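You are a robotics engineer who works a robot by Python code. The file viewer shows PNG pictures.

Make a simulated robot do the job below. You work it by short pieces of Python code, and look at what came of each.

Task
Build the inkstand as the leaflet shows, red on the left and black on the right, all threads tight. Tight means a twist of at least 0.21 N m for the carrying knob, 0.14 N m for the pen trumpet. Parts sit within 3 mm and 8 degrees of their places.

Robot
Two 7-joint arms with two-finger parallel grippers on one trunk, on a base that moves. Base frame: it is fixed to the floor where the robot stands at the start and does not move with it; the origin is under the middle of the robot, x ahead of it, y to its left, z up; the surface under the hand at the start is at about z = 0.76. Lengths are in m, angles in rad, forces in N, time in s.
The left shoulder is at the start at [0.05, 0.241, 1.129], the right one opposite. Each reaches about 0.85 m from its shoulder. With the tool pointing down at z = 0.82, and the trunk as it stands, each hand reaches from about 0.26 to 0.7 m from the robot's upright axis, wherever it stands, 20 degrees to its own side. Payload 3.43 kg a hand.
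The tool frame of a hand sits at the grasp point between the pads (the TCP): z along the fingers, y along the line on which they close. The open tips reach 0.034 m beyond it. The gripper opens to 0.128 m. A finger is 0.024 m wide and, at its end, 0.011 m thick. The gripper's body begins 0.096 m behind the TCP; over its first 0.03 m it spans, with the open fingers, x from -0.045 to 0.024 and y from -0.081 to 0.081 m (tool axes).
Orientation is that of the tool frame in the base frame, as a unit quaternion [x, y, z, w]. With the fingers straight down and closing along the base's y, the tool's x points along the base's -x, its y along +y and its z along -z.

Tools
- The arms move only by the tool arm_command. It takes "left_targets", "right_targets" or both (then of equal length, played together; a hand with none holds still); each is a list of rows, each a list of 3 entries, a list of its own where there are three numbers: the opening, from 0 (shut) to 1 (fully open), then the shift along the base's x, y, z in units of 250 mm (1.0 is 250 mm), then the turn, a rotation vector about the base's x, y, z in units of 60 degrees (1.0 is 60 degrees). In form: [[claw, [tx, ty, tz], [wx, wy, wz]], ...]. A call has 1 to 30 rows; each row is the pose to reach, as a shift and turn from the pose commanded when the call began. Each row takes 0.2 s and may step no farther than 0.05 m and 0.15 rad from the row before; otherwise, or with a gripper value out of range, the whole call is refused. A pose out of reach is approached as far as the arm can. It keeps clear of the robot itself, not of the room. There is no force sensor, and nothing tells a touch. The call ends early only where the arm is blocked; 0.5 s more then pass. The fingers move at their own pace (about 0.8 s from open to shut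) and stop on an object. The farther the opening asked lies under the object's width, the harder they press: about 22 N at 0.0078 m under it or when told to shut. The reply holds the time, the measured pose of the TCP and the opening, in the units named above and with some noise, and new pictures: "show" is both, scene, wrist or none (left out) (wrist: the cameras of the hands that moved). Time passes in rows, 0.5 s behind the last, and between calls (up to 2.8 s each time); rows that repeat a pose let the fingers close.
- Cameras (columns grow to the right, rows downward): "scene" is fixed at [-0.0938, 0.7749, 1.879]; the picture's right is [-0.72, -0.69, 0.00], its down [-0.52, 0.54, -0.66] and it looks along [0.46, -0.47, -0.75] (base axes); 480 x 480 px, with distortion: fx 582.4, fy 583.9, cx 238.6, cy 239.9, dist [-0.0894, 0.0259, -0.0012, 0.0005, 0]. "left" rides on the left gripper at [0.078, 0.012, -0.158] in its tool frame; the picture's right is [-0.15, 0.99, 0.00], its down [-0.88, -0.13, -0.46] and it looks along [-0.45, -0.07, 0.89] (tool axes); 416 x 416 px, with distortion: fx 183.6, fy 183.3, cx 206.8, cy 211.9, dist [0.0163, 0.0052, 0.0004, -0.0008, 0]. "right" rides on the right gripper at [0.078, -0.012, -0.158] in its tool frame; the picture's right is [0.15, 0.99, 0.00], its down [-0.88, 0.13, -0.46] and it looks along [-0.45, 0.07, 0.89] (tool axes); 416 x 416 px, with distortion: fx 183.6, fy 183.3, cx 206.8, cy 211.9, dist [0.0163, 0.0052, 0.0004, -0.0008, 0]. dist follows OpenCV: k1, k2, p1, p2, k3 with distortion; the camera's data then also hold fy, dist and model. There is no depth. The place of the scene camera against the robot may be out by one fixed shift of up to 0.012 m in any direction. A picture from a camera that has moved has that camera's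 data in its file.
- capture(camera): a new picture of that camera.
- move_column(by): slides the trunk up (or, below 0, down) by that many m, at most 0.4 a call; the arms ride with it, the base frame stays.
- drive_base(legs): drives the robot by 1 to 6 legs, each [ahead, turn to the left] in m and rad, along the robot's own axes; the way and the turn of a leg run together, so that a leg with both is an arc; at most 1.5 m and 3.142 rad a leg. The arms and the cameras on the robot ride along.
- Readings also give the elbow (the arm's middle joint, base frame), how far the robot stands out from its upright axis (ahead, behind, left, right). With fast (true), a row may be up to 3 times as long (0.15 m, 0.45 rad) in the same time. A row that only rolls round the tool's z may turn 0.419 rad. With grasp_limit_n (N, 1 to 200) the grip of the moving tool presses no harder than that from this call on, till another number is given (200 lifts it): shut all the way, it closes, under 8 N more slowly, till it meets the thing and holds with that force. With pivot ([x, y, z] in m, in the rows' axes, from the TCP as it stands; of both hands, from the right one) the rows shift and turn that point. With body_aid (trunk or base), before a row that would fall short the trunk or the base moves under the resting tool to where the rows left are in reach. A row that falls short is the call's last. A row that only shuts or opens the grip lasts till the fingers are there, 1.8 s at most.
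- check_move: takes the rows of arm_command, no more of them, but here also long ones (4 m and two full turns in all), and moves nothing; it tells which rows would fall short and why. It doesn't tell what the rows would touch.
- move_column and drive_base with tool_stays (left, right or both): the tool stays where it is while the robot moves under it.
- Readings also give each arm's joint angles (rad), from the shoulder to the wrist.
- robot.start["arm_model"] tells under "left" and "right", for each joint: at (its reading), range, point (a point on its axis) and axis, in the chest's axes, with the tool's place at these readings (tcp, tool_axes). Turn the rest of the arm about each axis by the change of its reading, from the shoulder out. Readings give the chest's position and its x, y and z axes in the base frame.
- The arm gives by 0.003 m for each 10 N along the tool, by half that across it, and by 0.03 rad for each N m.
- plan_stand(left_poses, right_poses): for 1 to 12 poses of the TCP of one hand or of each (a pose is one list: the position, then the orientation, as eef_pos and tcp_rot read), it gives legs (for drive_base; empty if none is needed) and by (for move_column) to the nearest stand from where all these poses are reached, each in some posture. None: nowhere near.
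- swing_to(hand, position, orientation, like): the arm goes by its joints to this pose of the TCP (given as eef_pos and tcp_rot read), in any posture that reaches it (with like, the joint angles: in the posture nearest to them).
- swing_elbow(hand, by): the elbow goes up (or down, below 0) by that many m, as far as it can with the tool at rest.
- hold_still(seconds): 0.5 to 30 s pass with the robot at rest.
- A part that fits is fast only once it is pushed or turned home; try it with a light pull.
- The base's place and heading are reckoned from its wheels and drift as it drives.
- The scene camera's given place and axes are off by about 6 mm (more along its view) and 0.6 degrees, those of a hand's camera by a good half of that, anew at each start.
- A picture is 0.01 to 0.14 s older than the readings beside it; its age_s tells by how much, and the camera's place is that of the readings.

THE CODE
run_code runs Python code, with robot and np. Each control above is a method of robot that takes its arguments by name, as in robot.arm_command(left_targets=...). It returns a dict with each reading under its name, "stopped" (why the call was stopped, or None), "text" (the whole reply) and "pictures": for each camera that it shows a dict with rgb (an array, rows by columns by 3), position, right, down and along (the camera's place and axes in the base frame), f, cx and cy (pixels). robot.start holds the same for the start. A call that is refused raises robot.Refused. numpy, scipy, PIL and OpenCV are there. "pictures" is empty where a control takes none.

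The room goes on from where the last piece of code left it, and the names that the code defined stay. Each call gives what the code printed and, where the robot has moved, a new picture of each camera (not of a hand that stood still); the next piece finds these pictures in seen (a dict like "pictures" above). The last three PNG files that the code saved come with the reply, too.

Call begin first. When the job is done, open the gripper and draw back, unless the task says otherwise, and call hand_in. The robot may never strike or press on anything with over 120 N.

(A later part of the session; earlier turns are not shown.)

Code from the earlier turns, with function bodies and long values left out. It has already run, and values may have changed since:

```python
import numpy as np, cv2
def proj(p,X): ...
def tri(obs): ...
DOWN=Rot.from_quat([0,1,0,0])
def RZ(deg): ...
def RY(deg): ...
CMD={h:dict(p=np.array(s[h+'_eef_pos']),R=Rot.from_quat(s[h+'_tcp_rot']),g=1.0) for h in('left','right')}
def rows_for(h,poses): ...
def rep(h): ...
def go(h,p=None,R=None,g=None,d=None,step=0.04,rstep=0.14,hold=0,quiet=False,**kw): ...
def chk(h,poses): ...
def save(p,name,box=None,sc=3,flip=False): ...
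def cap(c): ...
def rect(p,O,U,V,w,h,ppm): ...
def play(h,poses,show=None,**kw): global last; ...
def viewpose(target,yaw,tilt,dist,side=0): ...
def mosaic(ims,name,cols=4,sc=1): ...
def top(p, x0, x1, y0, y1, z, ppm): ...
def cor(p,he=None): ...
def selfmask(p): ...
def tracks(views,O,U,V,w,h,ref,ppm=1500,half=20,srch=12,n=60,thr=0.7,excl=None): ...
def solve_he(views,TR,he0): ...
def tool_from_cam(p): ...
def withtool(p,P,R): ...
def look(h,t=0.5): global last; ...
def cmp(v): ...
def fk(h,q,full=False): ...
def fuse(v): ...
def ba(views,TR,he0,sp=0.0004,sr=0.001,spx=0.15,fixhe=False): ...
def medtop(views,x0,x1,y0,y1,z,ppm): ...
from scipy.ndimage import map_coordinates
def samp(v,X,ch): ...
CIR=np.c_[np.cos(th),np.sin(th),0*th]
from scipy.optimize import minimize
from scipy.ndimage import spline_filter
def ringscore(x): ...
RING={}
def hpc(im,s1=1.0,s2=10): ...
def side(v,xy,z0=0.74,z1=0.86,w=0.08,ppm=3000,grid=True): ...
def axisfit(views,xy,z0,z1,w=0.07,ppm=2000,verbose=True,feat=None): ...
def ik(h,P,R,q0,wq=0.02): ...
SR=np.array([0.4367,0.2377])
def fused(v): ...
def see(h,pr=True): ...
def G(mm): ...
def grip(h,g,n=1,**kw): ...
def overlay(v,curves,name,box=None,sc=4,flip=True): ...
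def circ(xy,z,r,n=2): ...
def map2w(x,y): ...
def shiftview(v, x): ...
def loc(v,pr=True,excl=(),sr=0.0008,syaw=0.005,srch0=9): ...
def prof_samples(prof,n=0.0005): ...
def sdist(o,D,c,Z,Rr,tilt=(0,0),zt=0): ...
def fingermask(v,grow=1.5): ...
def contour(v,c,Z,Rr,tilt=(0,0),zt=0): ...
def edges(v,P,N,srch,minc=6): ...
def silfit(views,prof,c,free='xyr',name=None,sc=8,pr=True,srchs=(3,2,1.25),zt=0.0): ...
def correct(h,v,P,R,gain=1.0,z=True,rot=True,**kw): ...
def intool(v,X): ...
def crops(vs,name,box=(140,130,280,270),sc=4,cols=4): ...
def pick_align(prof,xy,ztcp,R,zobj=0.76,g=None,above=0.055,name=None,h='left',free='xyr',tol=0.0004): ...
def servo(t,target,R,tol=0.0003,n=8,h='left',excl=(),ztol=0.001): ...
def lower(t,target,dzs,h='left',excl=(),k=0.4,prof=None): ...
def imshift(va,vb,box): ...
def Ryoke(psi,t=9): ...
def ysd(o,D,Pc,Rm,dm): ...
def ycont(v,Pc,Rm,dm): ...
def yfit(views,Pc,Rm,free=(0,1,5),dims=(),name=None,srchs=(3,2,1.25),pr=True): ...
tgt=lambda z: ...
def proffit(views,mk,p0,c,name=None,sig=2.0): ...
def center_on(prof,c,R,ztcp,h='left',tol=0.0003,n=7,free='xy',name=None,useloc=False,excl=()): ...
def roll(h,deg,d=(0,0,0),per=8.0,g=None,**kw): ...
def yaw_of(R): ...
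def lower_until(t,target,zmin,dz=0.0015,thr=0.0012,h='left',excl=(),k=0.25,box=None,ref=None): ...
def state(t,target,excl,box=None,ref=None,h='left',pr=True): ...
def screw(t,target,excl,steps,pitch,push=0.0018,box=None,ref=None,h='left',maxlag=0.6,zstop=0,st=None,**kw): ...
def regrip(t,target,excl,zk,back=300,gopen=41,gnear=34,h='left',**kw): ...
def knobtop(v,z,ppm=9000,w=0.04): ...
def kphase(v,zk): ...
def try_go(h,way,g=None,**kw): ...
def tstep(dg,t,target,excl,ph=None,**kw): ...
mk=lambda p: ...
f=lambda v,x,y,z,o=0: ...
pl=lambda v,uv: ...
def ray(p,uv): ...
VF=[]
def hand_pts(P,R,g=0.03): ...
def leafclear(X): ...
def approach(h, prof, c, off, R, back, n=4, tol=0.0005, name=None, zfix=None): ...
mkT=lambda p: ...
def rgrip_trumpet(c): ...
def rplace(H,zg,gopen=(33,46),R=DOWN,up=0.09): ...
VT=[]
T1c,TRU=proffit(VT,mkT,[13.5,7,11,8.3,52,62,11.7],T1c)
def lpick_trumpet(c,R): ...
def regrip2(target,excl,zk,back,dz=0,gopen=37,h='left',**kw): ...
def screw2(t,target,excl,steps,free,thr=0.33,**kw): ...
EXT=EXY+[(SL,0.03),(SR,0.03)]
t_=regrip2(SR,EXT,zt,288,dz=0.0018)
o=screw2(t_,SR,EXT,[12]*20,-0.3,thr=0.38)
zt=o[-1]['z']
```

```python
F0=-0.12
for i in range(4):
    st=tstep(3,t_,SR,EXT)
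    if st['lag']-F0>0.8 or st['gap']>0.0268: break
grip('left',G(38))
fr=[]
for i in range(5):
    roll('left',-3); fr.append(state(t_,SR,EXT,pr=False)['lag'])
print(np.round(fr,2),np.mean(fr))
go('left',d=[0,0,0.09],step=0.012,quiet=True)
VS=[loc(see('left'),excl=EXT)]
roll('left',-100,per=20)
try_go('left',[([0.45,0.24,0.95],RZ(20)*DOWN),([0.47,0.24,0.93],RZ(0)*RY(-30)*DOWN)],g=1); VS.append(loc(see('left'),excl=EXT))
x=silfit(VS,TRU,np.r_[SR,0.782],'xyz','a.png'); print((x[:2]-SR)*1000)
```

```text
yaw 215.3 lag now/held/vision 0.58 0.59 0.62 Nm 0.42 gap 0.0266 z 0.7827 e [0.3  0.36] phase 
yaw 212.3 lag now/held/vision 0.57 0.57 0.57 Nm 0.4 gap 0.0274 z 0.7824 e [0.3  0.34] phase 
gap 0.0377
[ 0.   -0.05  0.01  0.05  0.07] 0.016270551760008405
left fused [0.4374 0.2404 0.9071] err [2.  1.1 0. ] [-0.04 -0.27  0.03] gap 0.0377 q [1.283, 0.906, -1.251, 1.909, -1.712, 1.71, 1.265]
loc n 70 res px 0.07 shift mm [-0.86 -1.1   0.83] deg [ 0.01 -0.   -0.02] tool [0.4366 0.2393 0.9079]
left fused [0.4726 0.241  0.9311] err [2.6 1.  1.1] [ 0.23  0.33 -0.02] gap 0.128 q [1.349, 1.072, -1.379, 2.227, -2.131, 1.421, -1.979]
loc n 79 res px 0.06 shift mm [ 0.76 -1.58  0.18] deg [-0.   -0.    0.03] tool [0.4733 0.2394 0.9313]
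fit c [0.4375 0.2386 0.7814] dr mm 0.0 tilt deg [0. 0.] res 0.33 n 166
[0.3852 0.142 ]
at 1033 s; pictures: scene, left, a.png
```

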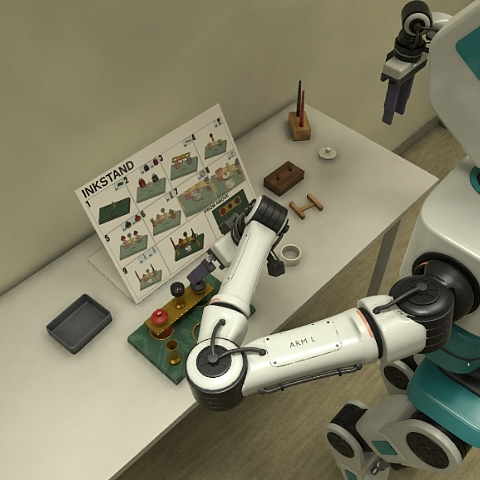

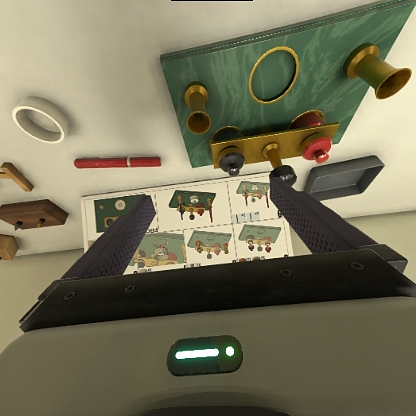

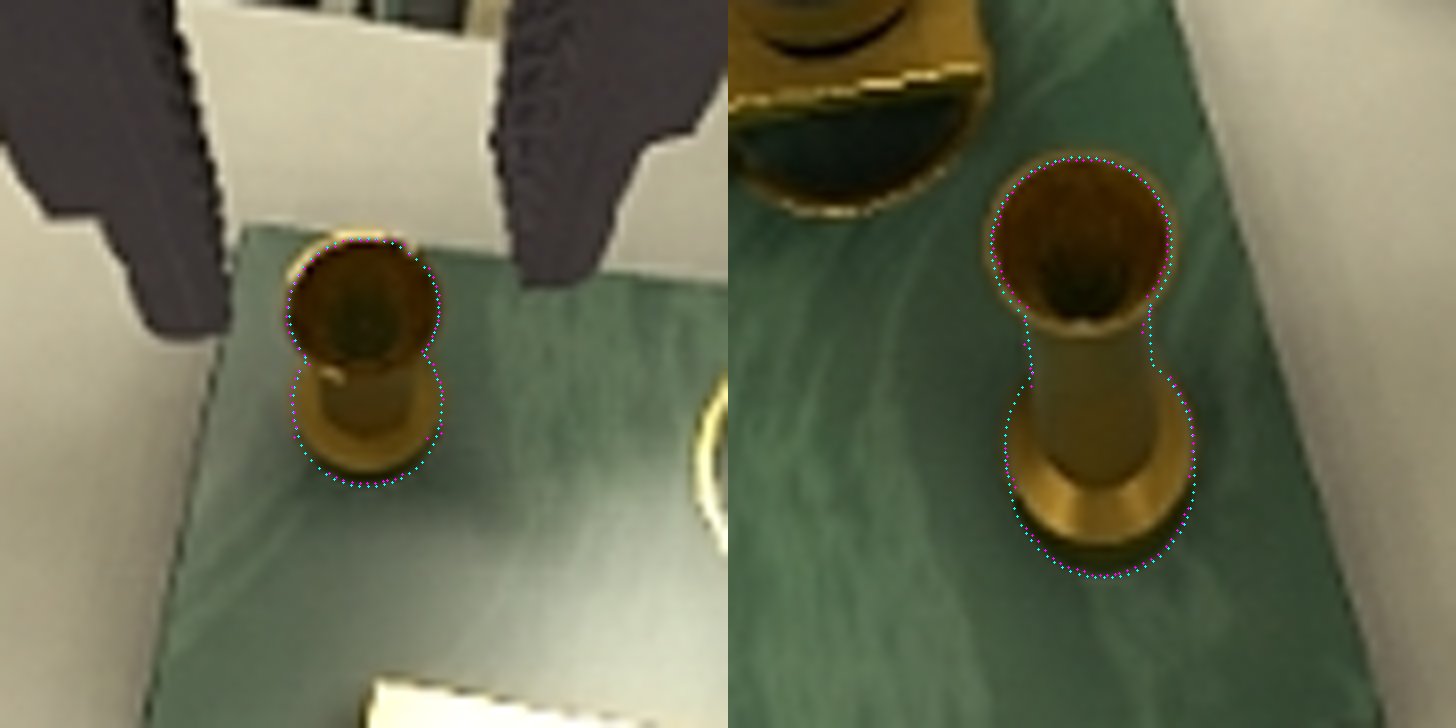

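```python
VP=[]
for P,R in [([0.48,0.06,0.88],RZ(0)*RY(-30)*DOWN),([0.45,0.04,0.88],RZ(70)*DOWN),([0.452,0.043,0.86],DOWN)]:
    if not try_go('left',[(np.r_[P[:2],max(P[2],CMD['left']['p'][2])],R),(P,R)]): continue
    VP.append(see('left'))
save(VP[0],'c.png',box=(120,40,300,200),sc=6,flip=True)
cP,POT=proffit(VP+[VF[0]],lambda p:[(0,p[0]),(p[1],p[2])],[24.3,23,24.3],[0.450,0.045,0.76])
x=silfit(VP,POT,cP,'xy','a.png')
mosaic([side(u,cP,0.73,0.82,0.07,7000)[0] for u in(VP[0],VT[1],VT[2])],'b.png',cols=3)
```

```text
left fused [0.4813 0.0596 0.8808] err [ 1.3 -0.4  0.8] [ 0.17  0.29 -0.08] gap 0.128 q [1.309, 0.45, -1.515, 1.979, -2.328, 1.58, -1.639]
left fused [0.4513 0.0408 0.8802] err [1.3 0.8 0.2] [ 0.1   0.09 -0.28] gap 0.128 q [1.253, 0.298, -1.285, 1.618, -1.869, 1.768, -0.679]
left fused [0.4536 0.0441 0.8603] err [1.6 1.1 0.3] [-0.02 -0.04 -0.15] gap 0.128 q [1.304, 0.326, -1.408, 1.607, -1.822, 1.651, -1.895]
c [0.4487 0.0391 0.76  ] p [22.2 17.7 23.6] res 0.6171092848377101
fit c [0.4452 0.0355 0.76  ] dr mm 0.0 tilt deg [0. 0.] res 0.45 n 179
at 1041 s; pictures: scene, left, c.png, b.png
```

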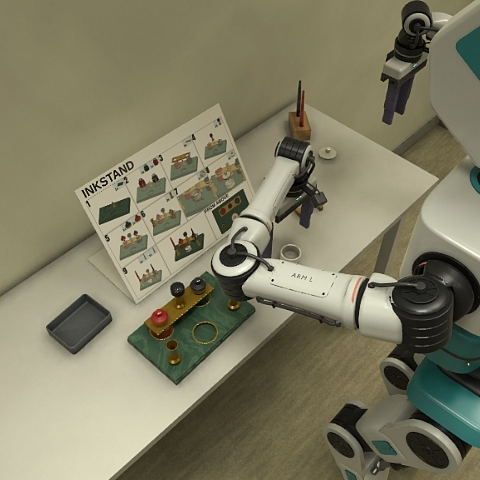

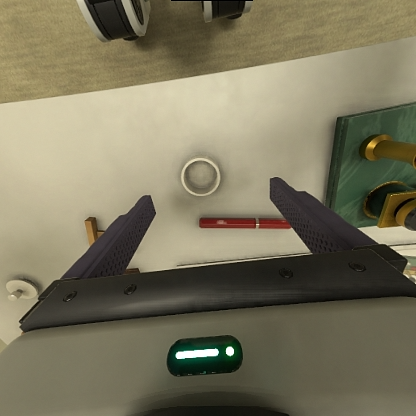

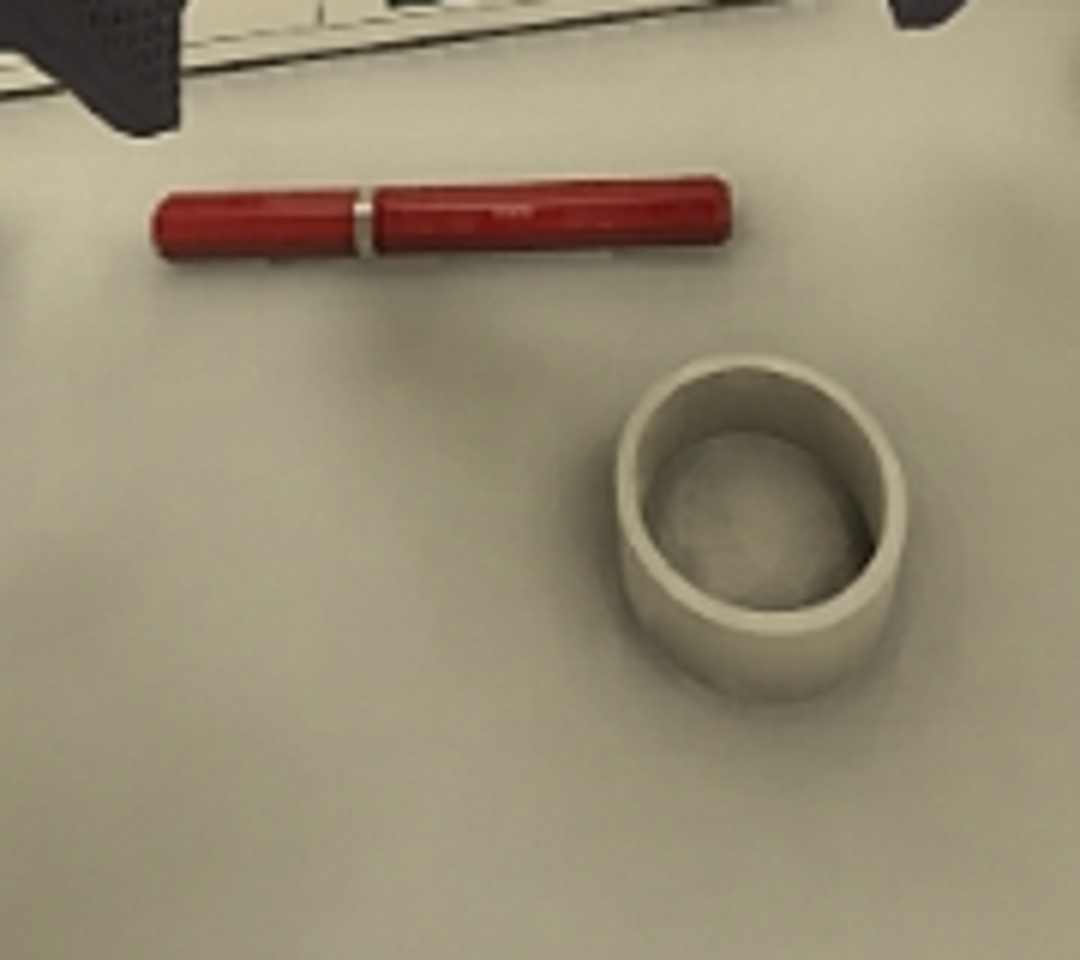

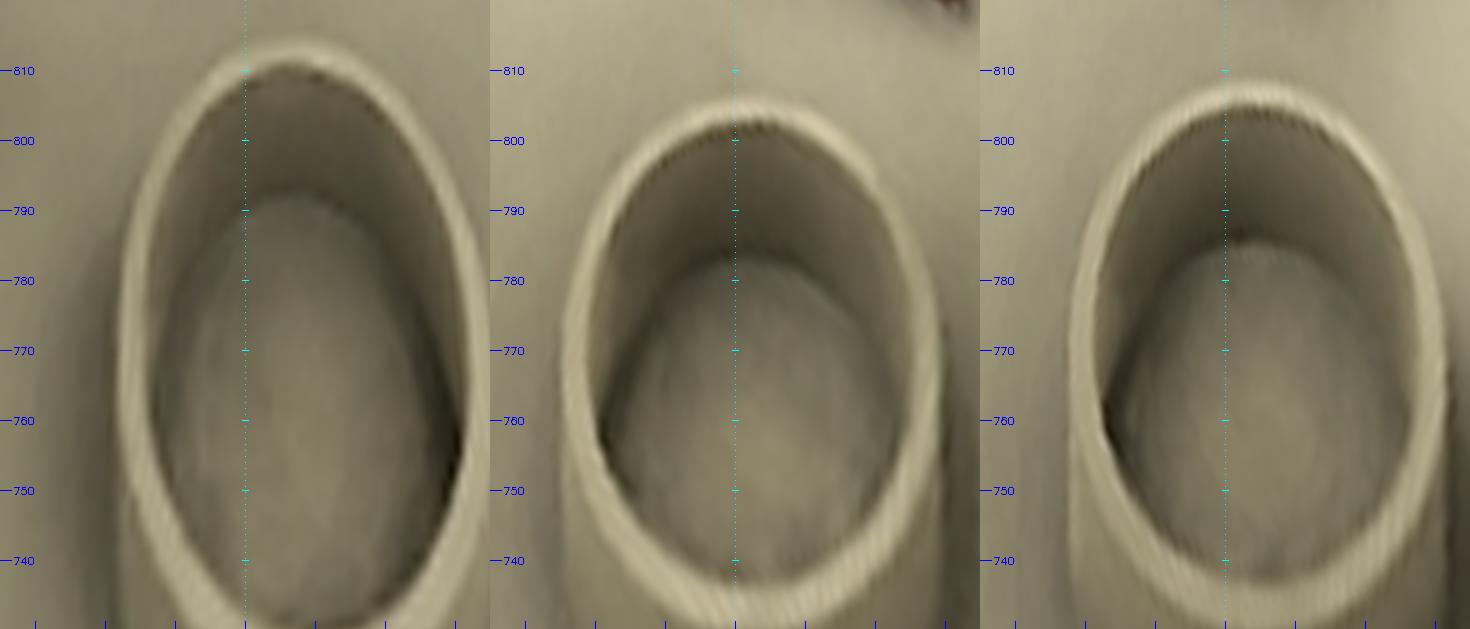

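```python
def rimfit(views,x0,free='xyzr',w=0.0012,name=None,pr=True):
    x0=np.array(x0,float); fi=['xyzr'.index(k) for k in free]
    chs=[spline_filter(cv2.GaussianBlur(np.log(v['rgb'].astype(float).mean(2)+10),(0,0),0.6)) for v in views]; fms=[fingermask(v,1.0) for v in views]
    oks=[]
    for v,fm in zip(views,fms):
        pi=np.clip(np.round(proj(v,x0[:3]+CIR*x0[3])*2).astype(int),0,831); oks.append(fm[pi[:,1],pi[:,0]]==0)
    def sc(y):
        x=x0.copy(); x[fi]=y/1000; s_=0
        for v,ch,ok in zip(views,chs,oks):
            a,b=[map_coordinates(ch,proj(v,x[:3]+CIR*(x[3]+k*w))[:,::-1].T,order=3,prefilter=False) for k in(1,-1)]
            d=(a-b)[ok]; s_+=np.tanh(d/0.5).mean()
        return -s_
    y=x0[fi]*1000
    for k in(1.5,0.5):
        y=minimize(sc,y,method='Nelder-Mead',options=dict(initial_simplex=np.vstack([y,y+np.eye(len(y))*k]),xatol=0.02)).x
    x=x0.copy(); x[fi]=y/1000
    if pr: print('rim',x,round(-sc(y)/len(views),2))
    if name:
        ims=[]
        for v in views:
            u=np.round(proj(v,x[:3])).astype(int); u=np.clip(u,45,370); ims.append(overlay(v,[circ(x,x[2],x[3])],None,box=(u[0]-45,u[1]-45,u[0]+45,u[1]+45),sc=6))
        mosaic(ims,name,cols=min(3,len(ims)))
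    return x
X0,res=tri([(VP[2],(201,177)),(VP[0],(172.5,117))]); print(X0,res)
xP=rimfit(VP,np.r_[X0,0.021],name='a.png')
```

```text
[0.4427 0.0331 0.7803] [array([-1.1, -0.3]), array([1.4, 0.3])]
rim [0.4419 0.0333 0.7864 0.0218] 0.72
at 1041 s; pictures: a.png
```

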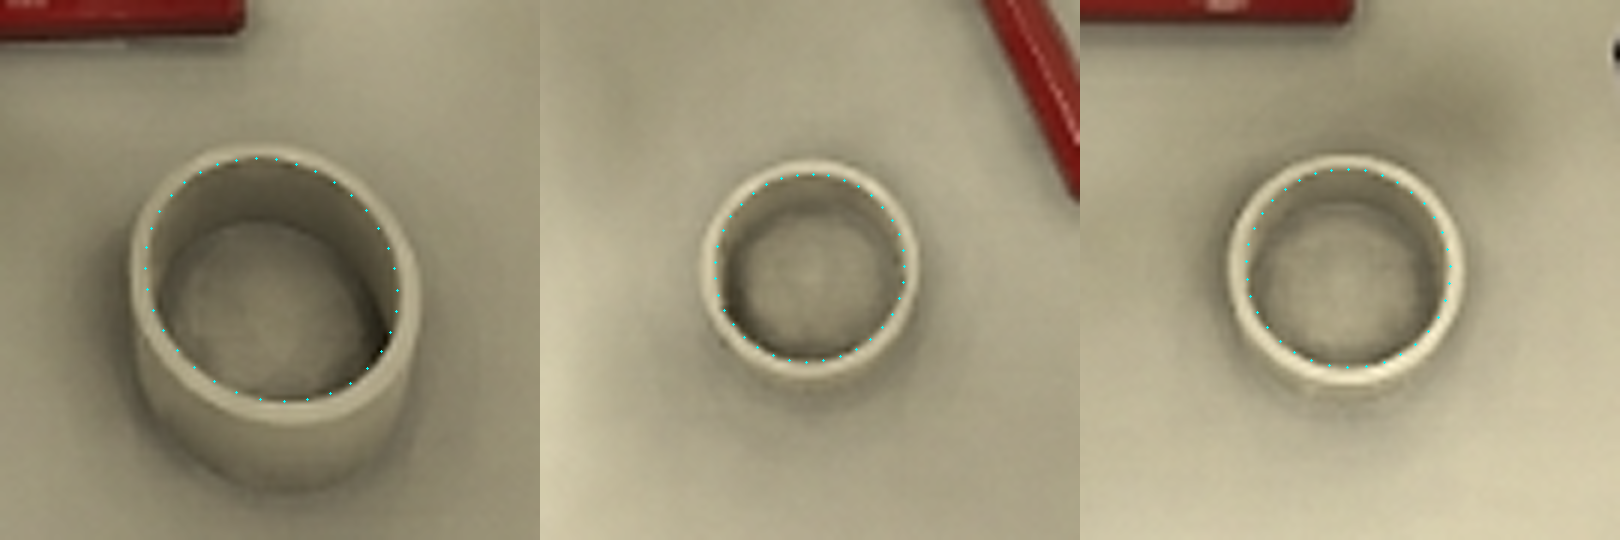

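```python
def center_rim(xP,R,ztcp,n=6,tol=0.0004):
    for i in range(n):
        v=see('left',False); xP=rimfit([v],xP,'xy',pr=False); e=v['tool'][0]-np.r_[xP[:2],ztcp]; print('  e',np.round(e*1000,2))
        if np.linalg.norm(e[:2])<tol and abs(e[2])<0.0012 or i==n-1: break
        go('left',d=-e*np.where(np.abs(e)>0.0015,0.9,0.5),step=0.012,quiet=True)
    return v,xP
go('left',np.r_[xP[:2]-0.001,0.85],DOWN,g=G(68),quiet=True)
v,xP=center_rim(xP,DOWN,0.85,n=2,tol=0.001)
go('left',d=[0,0,-0.04],step=0.012,quiet=True)
v,xP=center_rim(xP,DOWN,0.806)
grip('left',G(55)); grip('left',0,grasp_limit_n=12)
v1=see('left'); xP=rimfit([v1],xP,'xy'); tr0=intool(v1,xP[:3]); print(tr0*1000)
go('left',d=[0,0,0.015],step=0.005,quiet=True); go('left',d=[0,0,0.11],step=0.02,quiet=True)
v2=see('left'); P,R=v2['tool']; x=rimfit([v2],np.r_[P+R.apply(tr0),xP[3]],'xy',name='a.png'); tr1=intool(v2,x[:3]); print(tr1*1000)
```

```text
e [-0.17 -0.87  0.78]
  e [ 0.14 -0.85  4.58]
  e [ 0.81 -0.12  0.5 ]
  e [0.58 0.03 0.32]
  e [0.52 0.02 0.3 ]
  e [ 0.33  0.04 -0.43]
gap 0.0554
gap 0.0488
left fused [0.4411 0.0332 0.8057] err [1.2 0.4 0.4] [-0.01 -0.12 -0.16] gap 0.049 q [1.222, 0.302, -1.48, 1.59, -1.906, 1.56, -1.871]
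rim [0.4421 0.0331 0.7864 0.0218] 0.51
[-0.9043 -0.0308 19.2458]
left fused [0.4423 0.0332 0.9316] err [2.4 0.5 1.3] [ 0.03 -0.12 -0.09] gap 0.049 q [1.44, 0.305, -1.367, 1.653, -1.686, 1.744, -1.819]
rim [0.4433 0.0333 0.9124 0.0218] 0.6
[-0.9388  0.0983 19.2459]
at 1054 s; pictures: scene, left, a.png
```

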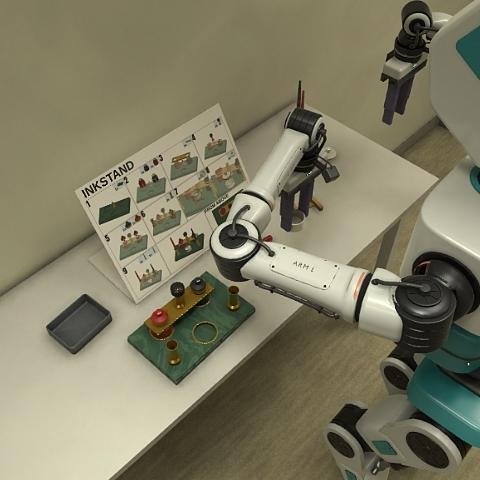

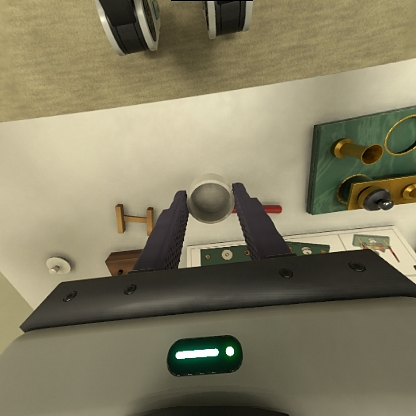

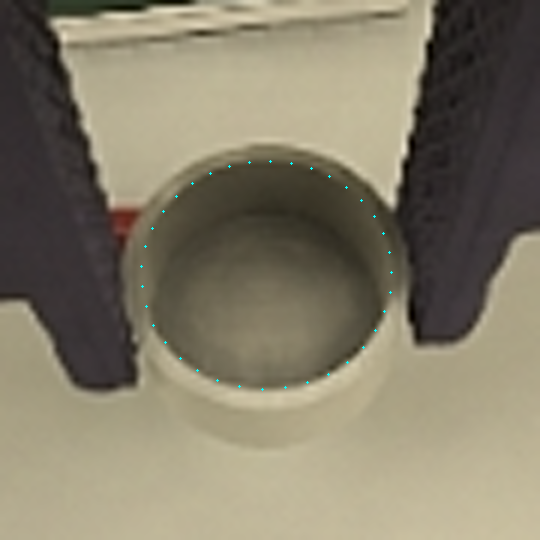

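```python
tp=np.array([-0.0008,0.0001,0.0457]); F=RING['F'][:2]
try_go('left',[(np.r_[F-0.001,0.93],DOWN),(np.r_[F-0.001,0.85],DOWN)],step=0.025)
v=servo(tp,np.r_[F,0.7845],DOWN,excl=EXT,tol=0.0003,n=10); _=loc(v,excl=EXT)
PB_=(196,178,224,222)
vs=lower_until(tp,F,0.772,dz=0.0013,thr=0.0011,excl=EXT,box=PB_,k=0.15)
crops([v]+vs[-2:],'a.png',box=(165,150,255,240),sc=6)
```

```text
servo e mm [ 1.89 -1.25 18.87] rot [ 0.22  0.21 -0.08]
  servo e mm [-0.04 -0.16  2.19] rot [ 0.21  0.22 -0.06]
  servo e mm [-0.05 -0.07  0.7 ] rot [ 0.19  0.17 -0.1 ]
loc n 26 res px 0.08 shift mm [ 0.02  0.02 -0.04] deg [-0.    0.    0.01] tool [0.435  0.3308 0.8309]
  z 0.7839 xy e [ 0.02 -0.16] tool-cmd [ 2.1 -0.2 -0.2] [ 0.23  0.2  -0.16] gap 0.049 slip [ 0.03 -0.    1.  ]
  z 0.7823 xy e [ 0.01 -0.16] tool-cmd [ 2.1 -0.2 -0.4] [ 0.2   0.24 -0.14] gap 0.049 slip [0.02 0.01 1.  ]
  z 0.7812 xy e [-0.03 -0.17] tool-cmd [ 2.  -0.2 -0.3] [ 0.17  0.19 -0.19] gap 0.049 slip [0.02 0.01 1.  ]
  z 0.78 xy e [-0.09 -0.19] tool-cmd [ 2.  -0.3 -0.1] [ 0.22  0.2  -0.18] gap 0.049 slip [0.01 0.01 1.  ]
  z 0.7783 xy e [ 0.06 -0.2 ] tool-cmd [ 2.1 -0.4 -0.5] [ 0.23  0.23 -0.18] gap 0.049 slip [0.02 0.03 1.  ]
  z 0.7771 xy e [ 0.07 -0.21] tool-cmd [ 2.1 -0.4 -0.5] [ 0.2   0.24 -0.23] gap 0.049 slip [0.02 0.03 0.99]
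  z 0.776 xy e [ 0.02 -0.22] tool-cmd [ 2.1 -0.4 -0.3] [ 0.16  0.2  -0.21] gap 0.049 slip [0.02 0.04 0.99]
  z 0.7748 xy e [ 0.   -0.24] tool-cmd [ 2.1 -0.5 -0.2] [ 0.21  0.24 -0.18] gap 0.049 slip [0.04 0.04 0.99]
  z 0.7736 xy e [ 0.01 -0.18] tool-cmd [ 2.1 -0.4 -0. ] [ 0.19  0.24 -0.14] gap 0.049 slip [0.03 0.04 0.99]
  z 0.773 xy e [ 0.08 -0.19] tool-cmd [ 2.1 -0.5  0.6] [ 0.19  0.18 -0.17] gap 0.049 slip [0.03 0.05 0.99]
at 1070 s; pictures: scene, left, a.png
```

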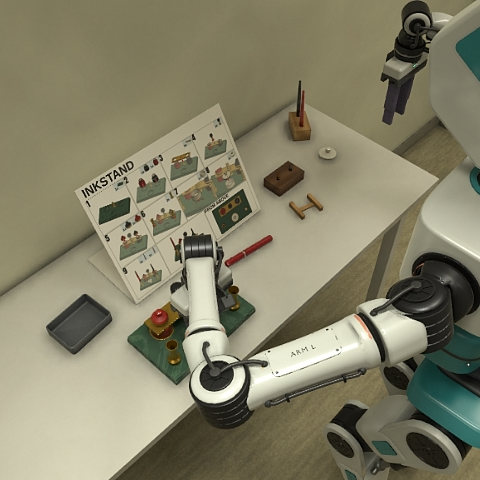

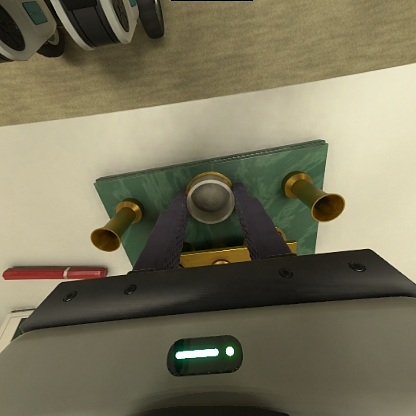

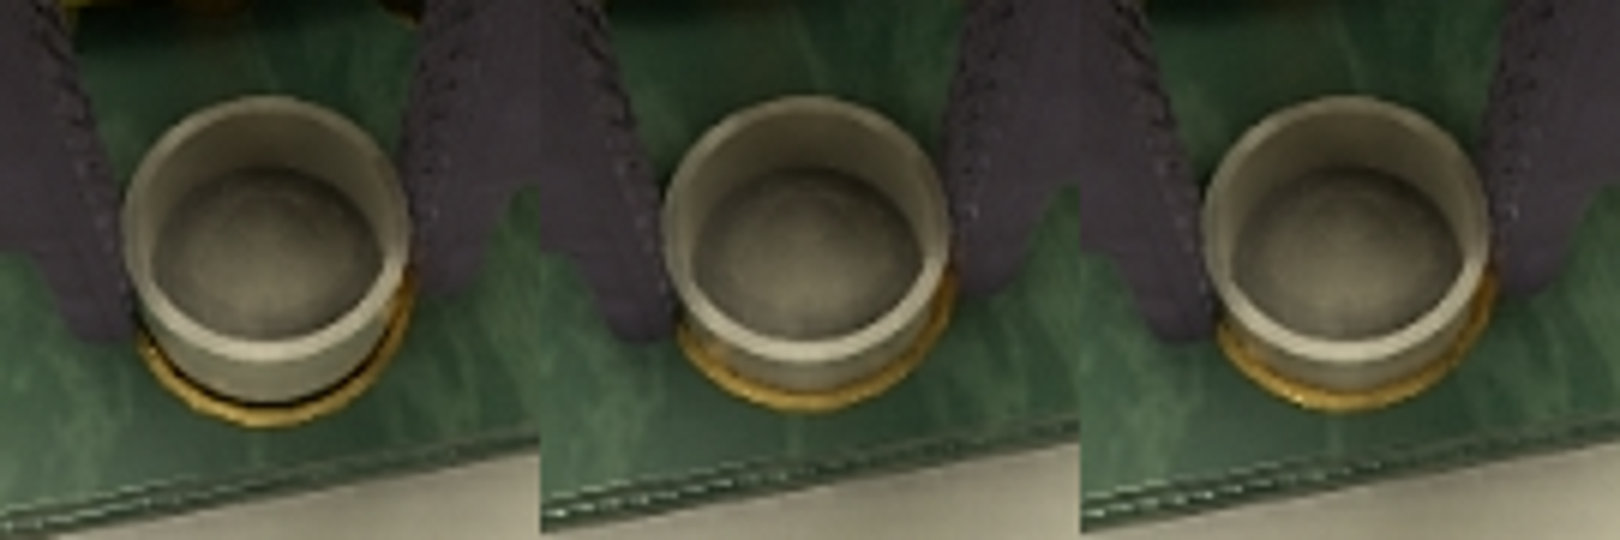

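```python
vs=lower(tp,F,[0.0007],excl=EXT,k=0)
grip('left',G(58))
go('left',d=[0,0,0.10],step=0.015,quiet=True)
EXT=EXT+[(F,0.03)]
v=loc(see('left'),excl=EXT); xPot=rimfit([v],np.r_[F,0.7995,0.0218],'xy'); print((xPot[:2]-F)*1000)
try_go('left',[([0.43,0.40,1.0],RZ(60)*DOWN)])
VQ=[]
for P,R in [([0.60,-0.33,0.87],DOWN),([0.60,-0.30,0.88],RZ(-70)*DOWN),([0.60,-0.33,0.87],RZ(0)*RY(-40)*DOWN),([0.63,-0.28,0.90],RZ(-25)*RY(-50)*DOWN),([0.62,-0.42,0.90],RZ(15)*RY(-50)*DOWN)]:
    if not try_go('right',[(P,R)],g=1): continue
    VQ.append(see('right'))
mosaic([v['rgb'][:280][::-1,::-1] for v in VQ],'a.png',cols=3,sc=1.55)
```

```text
z 0.773 xy e mm [ 0.03 -0.24] tool-cmd [ 2.  -0.5  1.4] [ 0.16  0.15 -0.26] gap 0.049 slip 
gap 0.0581
left fused [0.435  0.3318 0.9176] err [2.  0.6 0.2] [ 0.17  0.11 -0.19] gap 0.0581 q [1.347, 1.129, -1.286, 1.868, -1.639, 1.679, -2.424]
loc n 43 res px 0.07 shift mm [ 0.4  -0.3  -0.18] deg [-0.   -0.   -0.01] tool [0.4354 0.3315 0.9174]
rim [0.4358 0.3311 0.7995 0.0218] 0.73
[ 0.0143 -0.0331]
right fused [ 0.6002 -0.3298  0.8705] err [0.2 0.2 0.5] [-0.15 -0.17  0.04] gap 0.1278 q [1.428, 0.637, -1.44, 0.977, -1.695, 1.543, -2.808]
right fused [ 0.6    -0.2997  0.8803] err [0.  0.3 0.3] [-0.06  0.21  0.14] gap 0.1278 q [1.428, 0.592, -1.403, 0.998, -1.716, 1.583, -1.527]
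right fused [ 0.5994 -0.3309  0.8699] err [-0.6 -0.9 -0.1] [-0.1   0.28  0.12] gap 0.1278 q [1.339, 1.075, -1.59, 1.756, -2.281, 0.887, -2.196]
right fused [ 0.6302 -0.28    0.8998] err [ 0.2  0.  -0.2] [ 0.11  0.1  -0.01] gap 0.1278 q [1.314, 0.754, -1.545, 1.714, -2.658, 1.367, -1.583]
right fused [ 0.6196 -0.4209  0.9007] err [-0.4 -0.9  0.7] [-0.56  0.07 -0.51] gap 0.1278 q [1.532, 1.253, -1.841, 1.546, -1.674, 0.398, -3.03]
at 1089 s; pictures: scene, right, left, a.png
```

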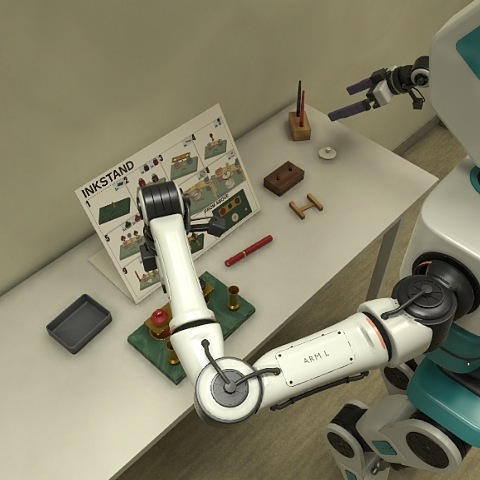

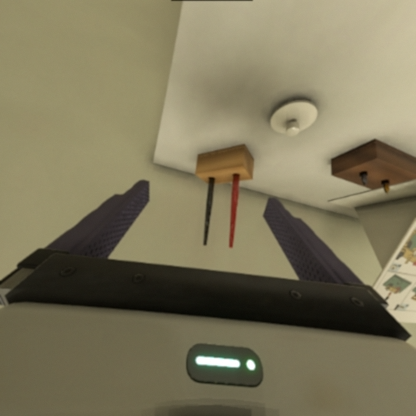

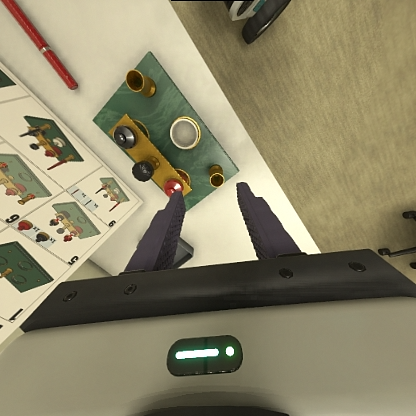

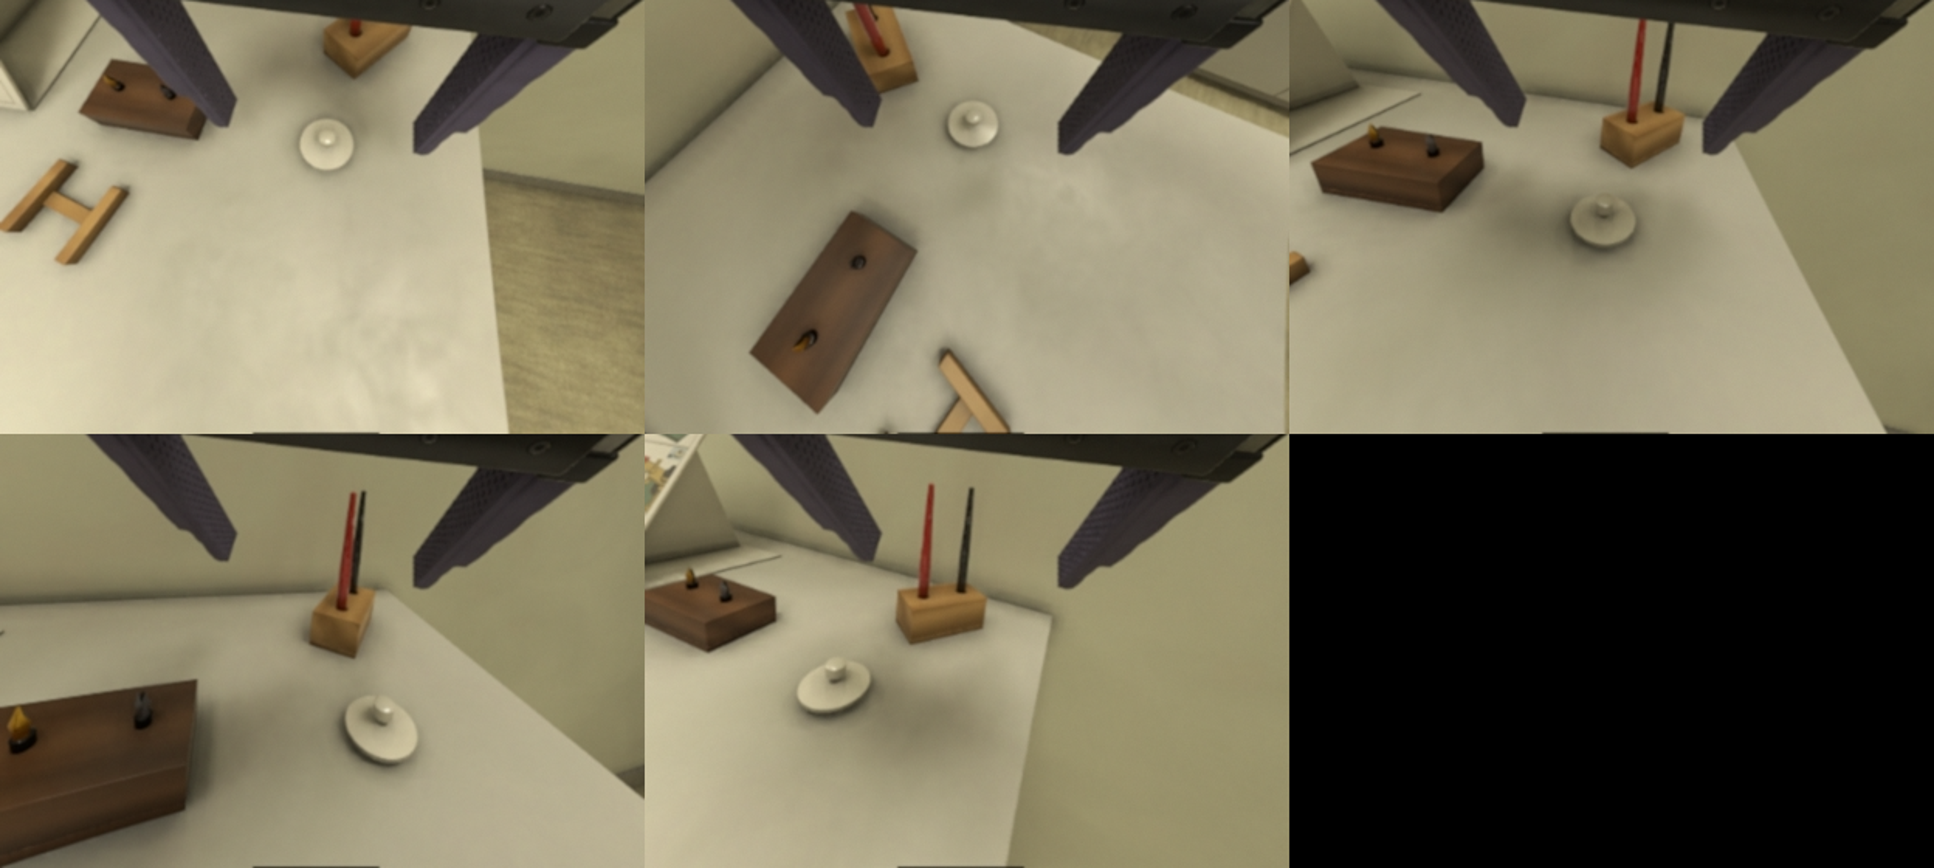

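```python
import inspect
def T(x,y): return (415-x/1.55,279-y/1.55)
K=tri([(VQ[0],T(327,136)),(VQ[1],T(328,117)),(VQ[2],T(314,207)),(VQ[3],T(384,276)),(VQ[4],T(190,232))]); print(K)
print(tri([(VQ[2],T(343,121)),(VQ[3],T(342,174)),(VQ[4],T(278,162))]))
print(tri([(VQ[3],T(353,59)),(VQ[4],T(286,51))]))
print(tri([(VQ[2],T(369,111)),(VQ[3],T(354,158)),(VQ[4],T(317,157))]))
print(tri([(VQ[3],T(363,57)),(VQ[4],T(326,55))]))
```

```text
(array([ 0.6101, -0.3335,  0.781 ]), [array([ 0.6, -1.7]), array([ 0.1, -0.1]), array([-0.4,  2.3]), array([0.7, 0.9]), array([-0.4, -1.6])])
(array([ 0.7195, -0.3478,  0.7996]), [array([0.3, 0.3]), array([-0.2,  0.1]), array([-0.1, -0.3])])
(array([ 0.7227, -0.3437,  0.9201]), [array([ 0. , -0.1]), array([-0. ,  0.1])])
(array([ 0.756 , -0.3791,  0.7995]), [array([-0.5,  0.2]), array([0.3, 0.2]), array([ 0.4, -0.4])])
(array([ 0.7595, -0.3741,  0.9199]), [array([ 0. , -0.4]), array([-0.1,  0.4])])
at 1089 s; pictures: none, as the robot has not moved
```

```python
ims=[]
for v in VQ:
    im,U=side(v,(0.6101,-0.3335),0.73,0.82,0.09,5000)
    ims.append(im)
mosaic(ims,'a.png',cols=3)
ims=[]
for v in VQ:
    u=np.round(proj(v,np.array([0.6101,-0.3335,0.772]))).astype(int); u=np.clip(u,40,375)
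    im=overlay(v,[],None,box=(u[0]-40,u[1]-40,u[0]+40,u[1]+40),sc=6).astype(float)
    lo,hi=np.percentile(im,1),np.percentile(im,99.5)
    ims.append(np.clip((im-lo)/(hi-lo)*255,0,255).astype(np.uint8))
mosaic(ims,'b.png',cols=3)
```

```text
at 1089 s; pictures: a.png, b.png
```

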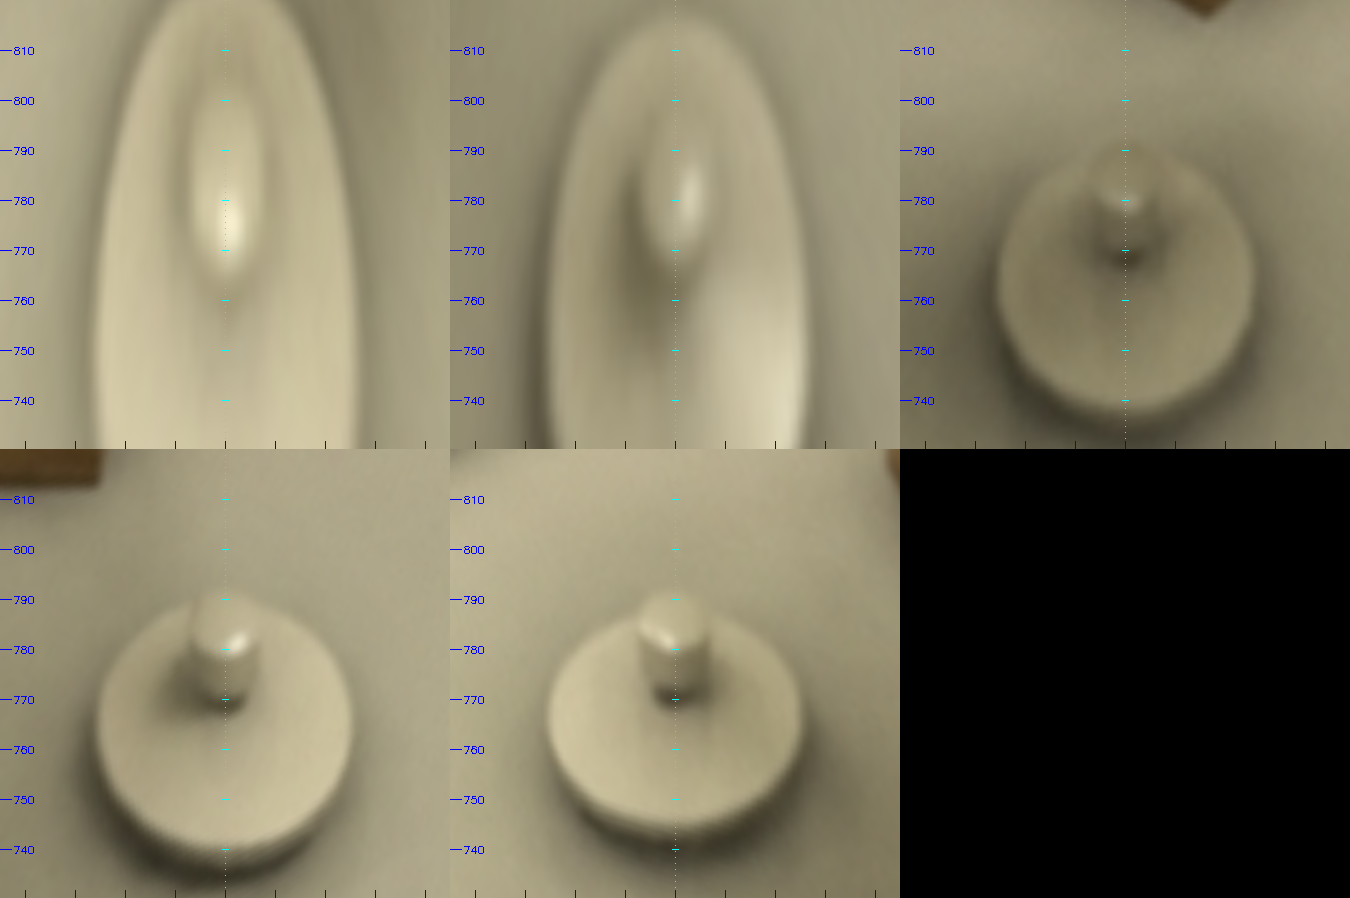

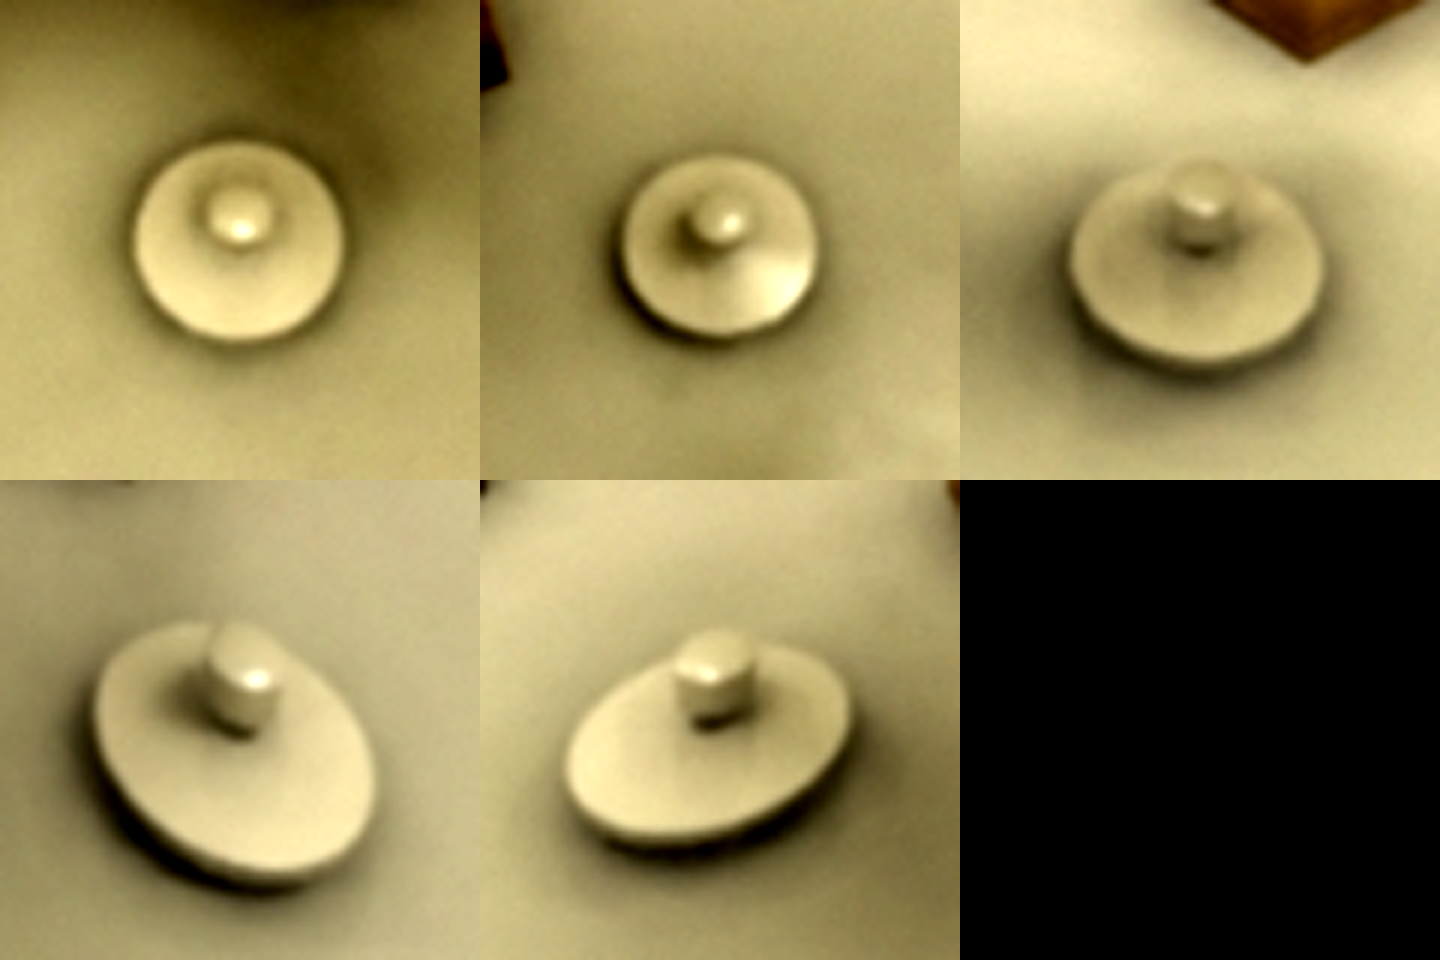

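```python
xl=rimfit(VQ,[0.6101,-0.3335,0.768,0.025],'xyzr',w=-0.0010,name='a.png')
ims=[]
for v in VQ:
    u=np.round(proj(v,np.array([0.6101,-0.3335,0.772]))).astype(int); u=np.clip(u,40,375)
    im=overlay(v,[circ(xl,0.785,0.007,4),circ(xl,0.777,0.007,4),circ(xl,0.76,0.0215,4)],None,box=(u[0]-40,u[1]-40,u[0]+40,u[1]+40),sc=6)
    ims.append(im)
mosaic(ims,'b.png',cols=3)
```

```text
rim [ 0.6102 -0.3334  0.7679  0.0252] 0.35
at 1089 s; pictures: a.png, b.png
```

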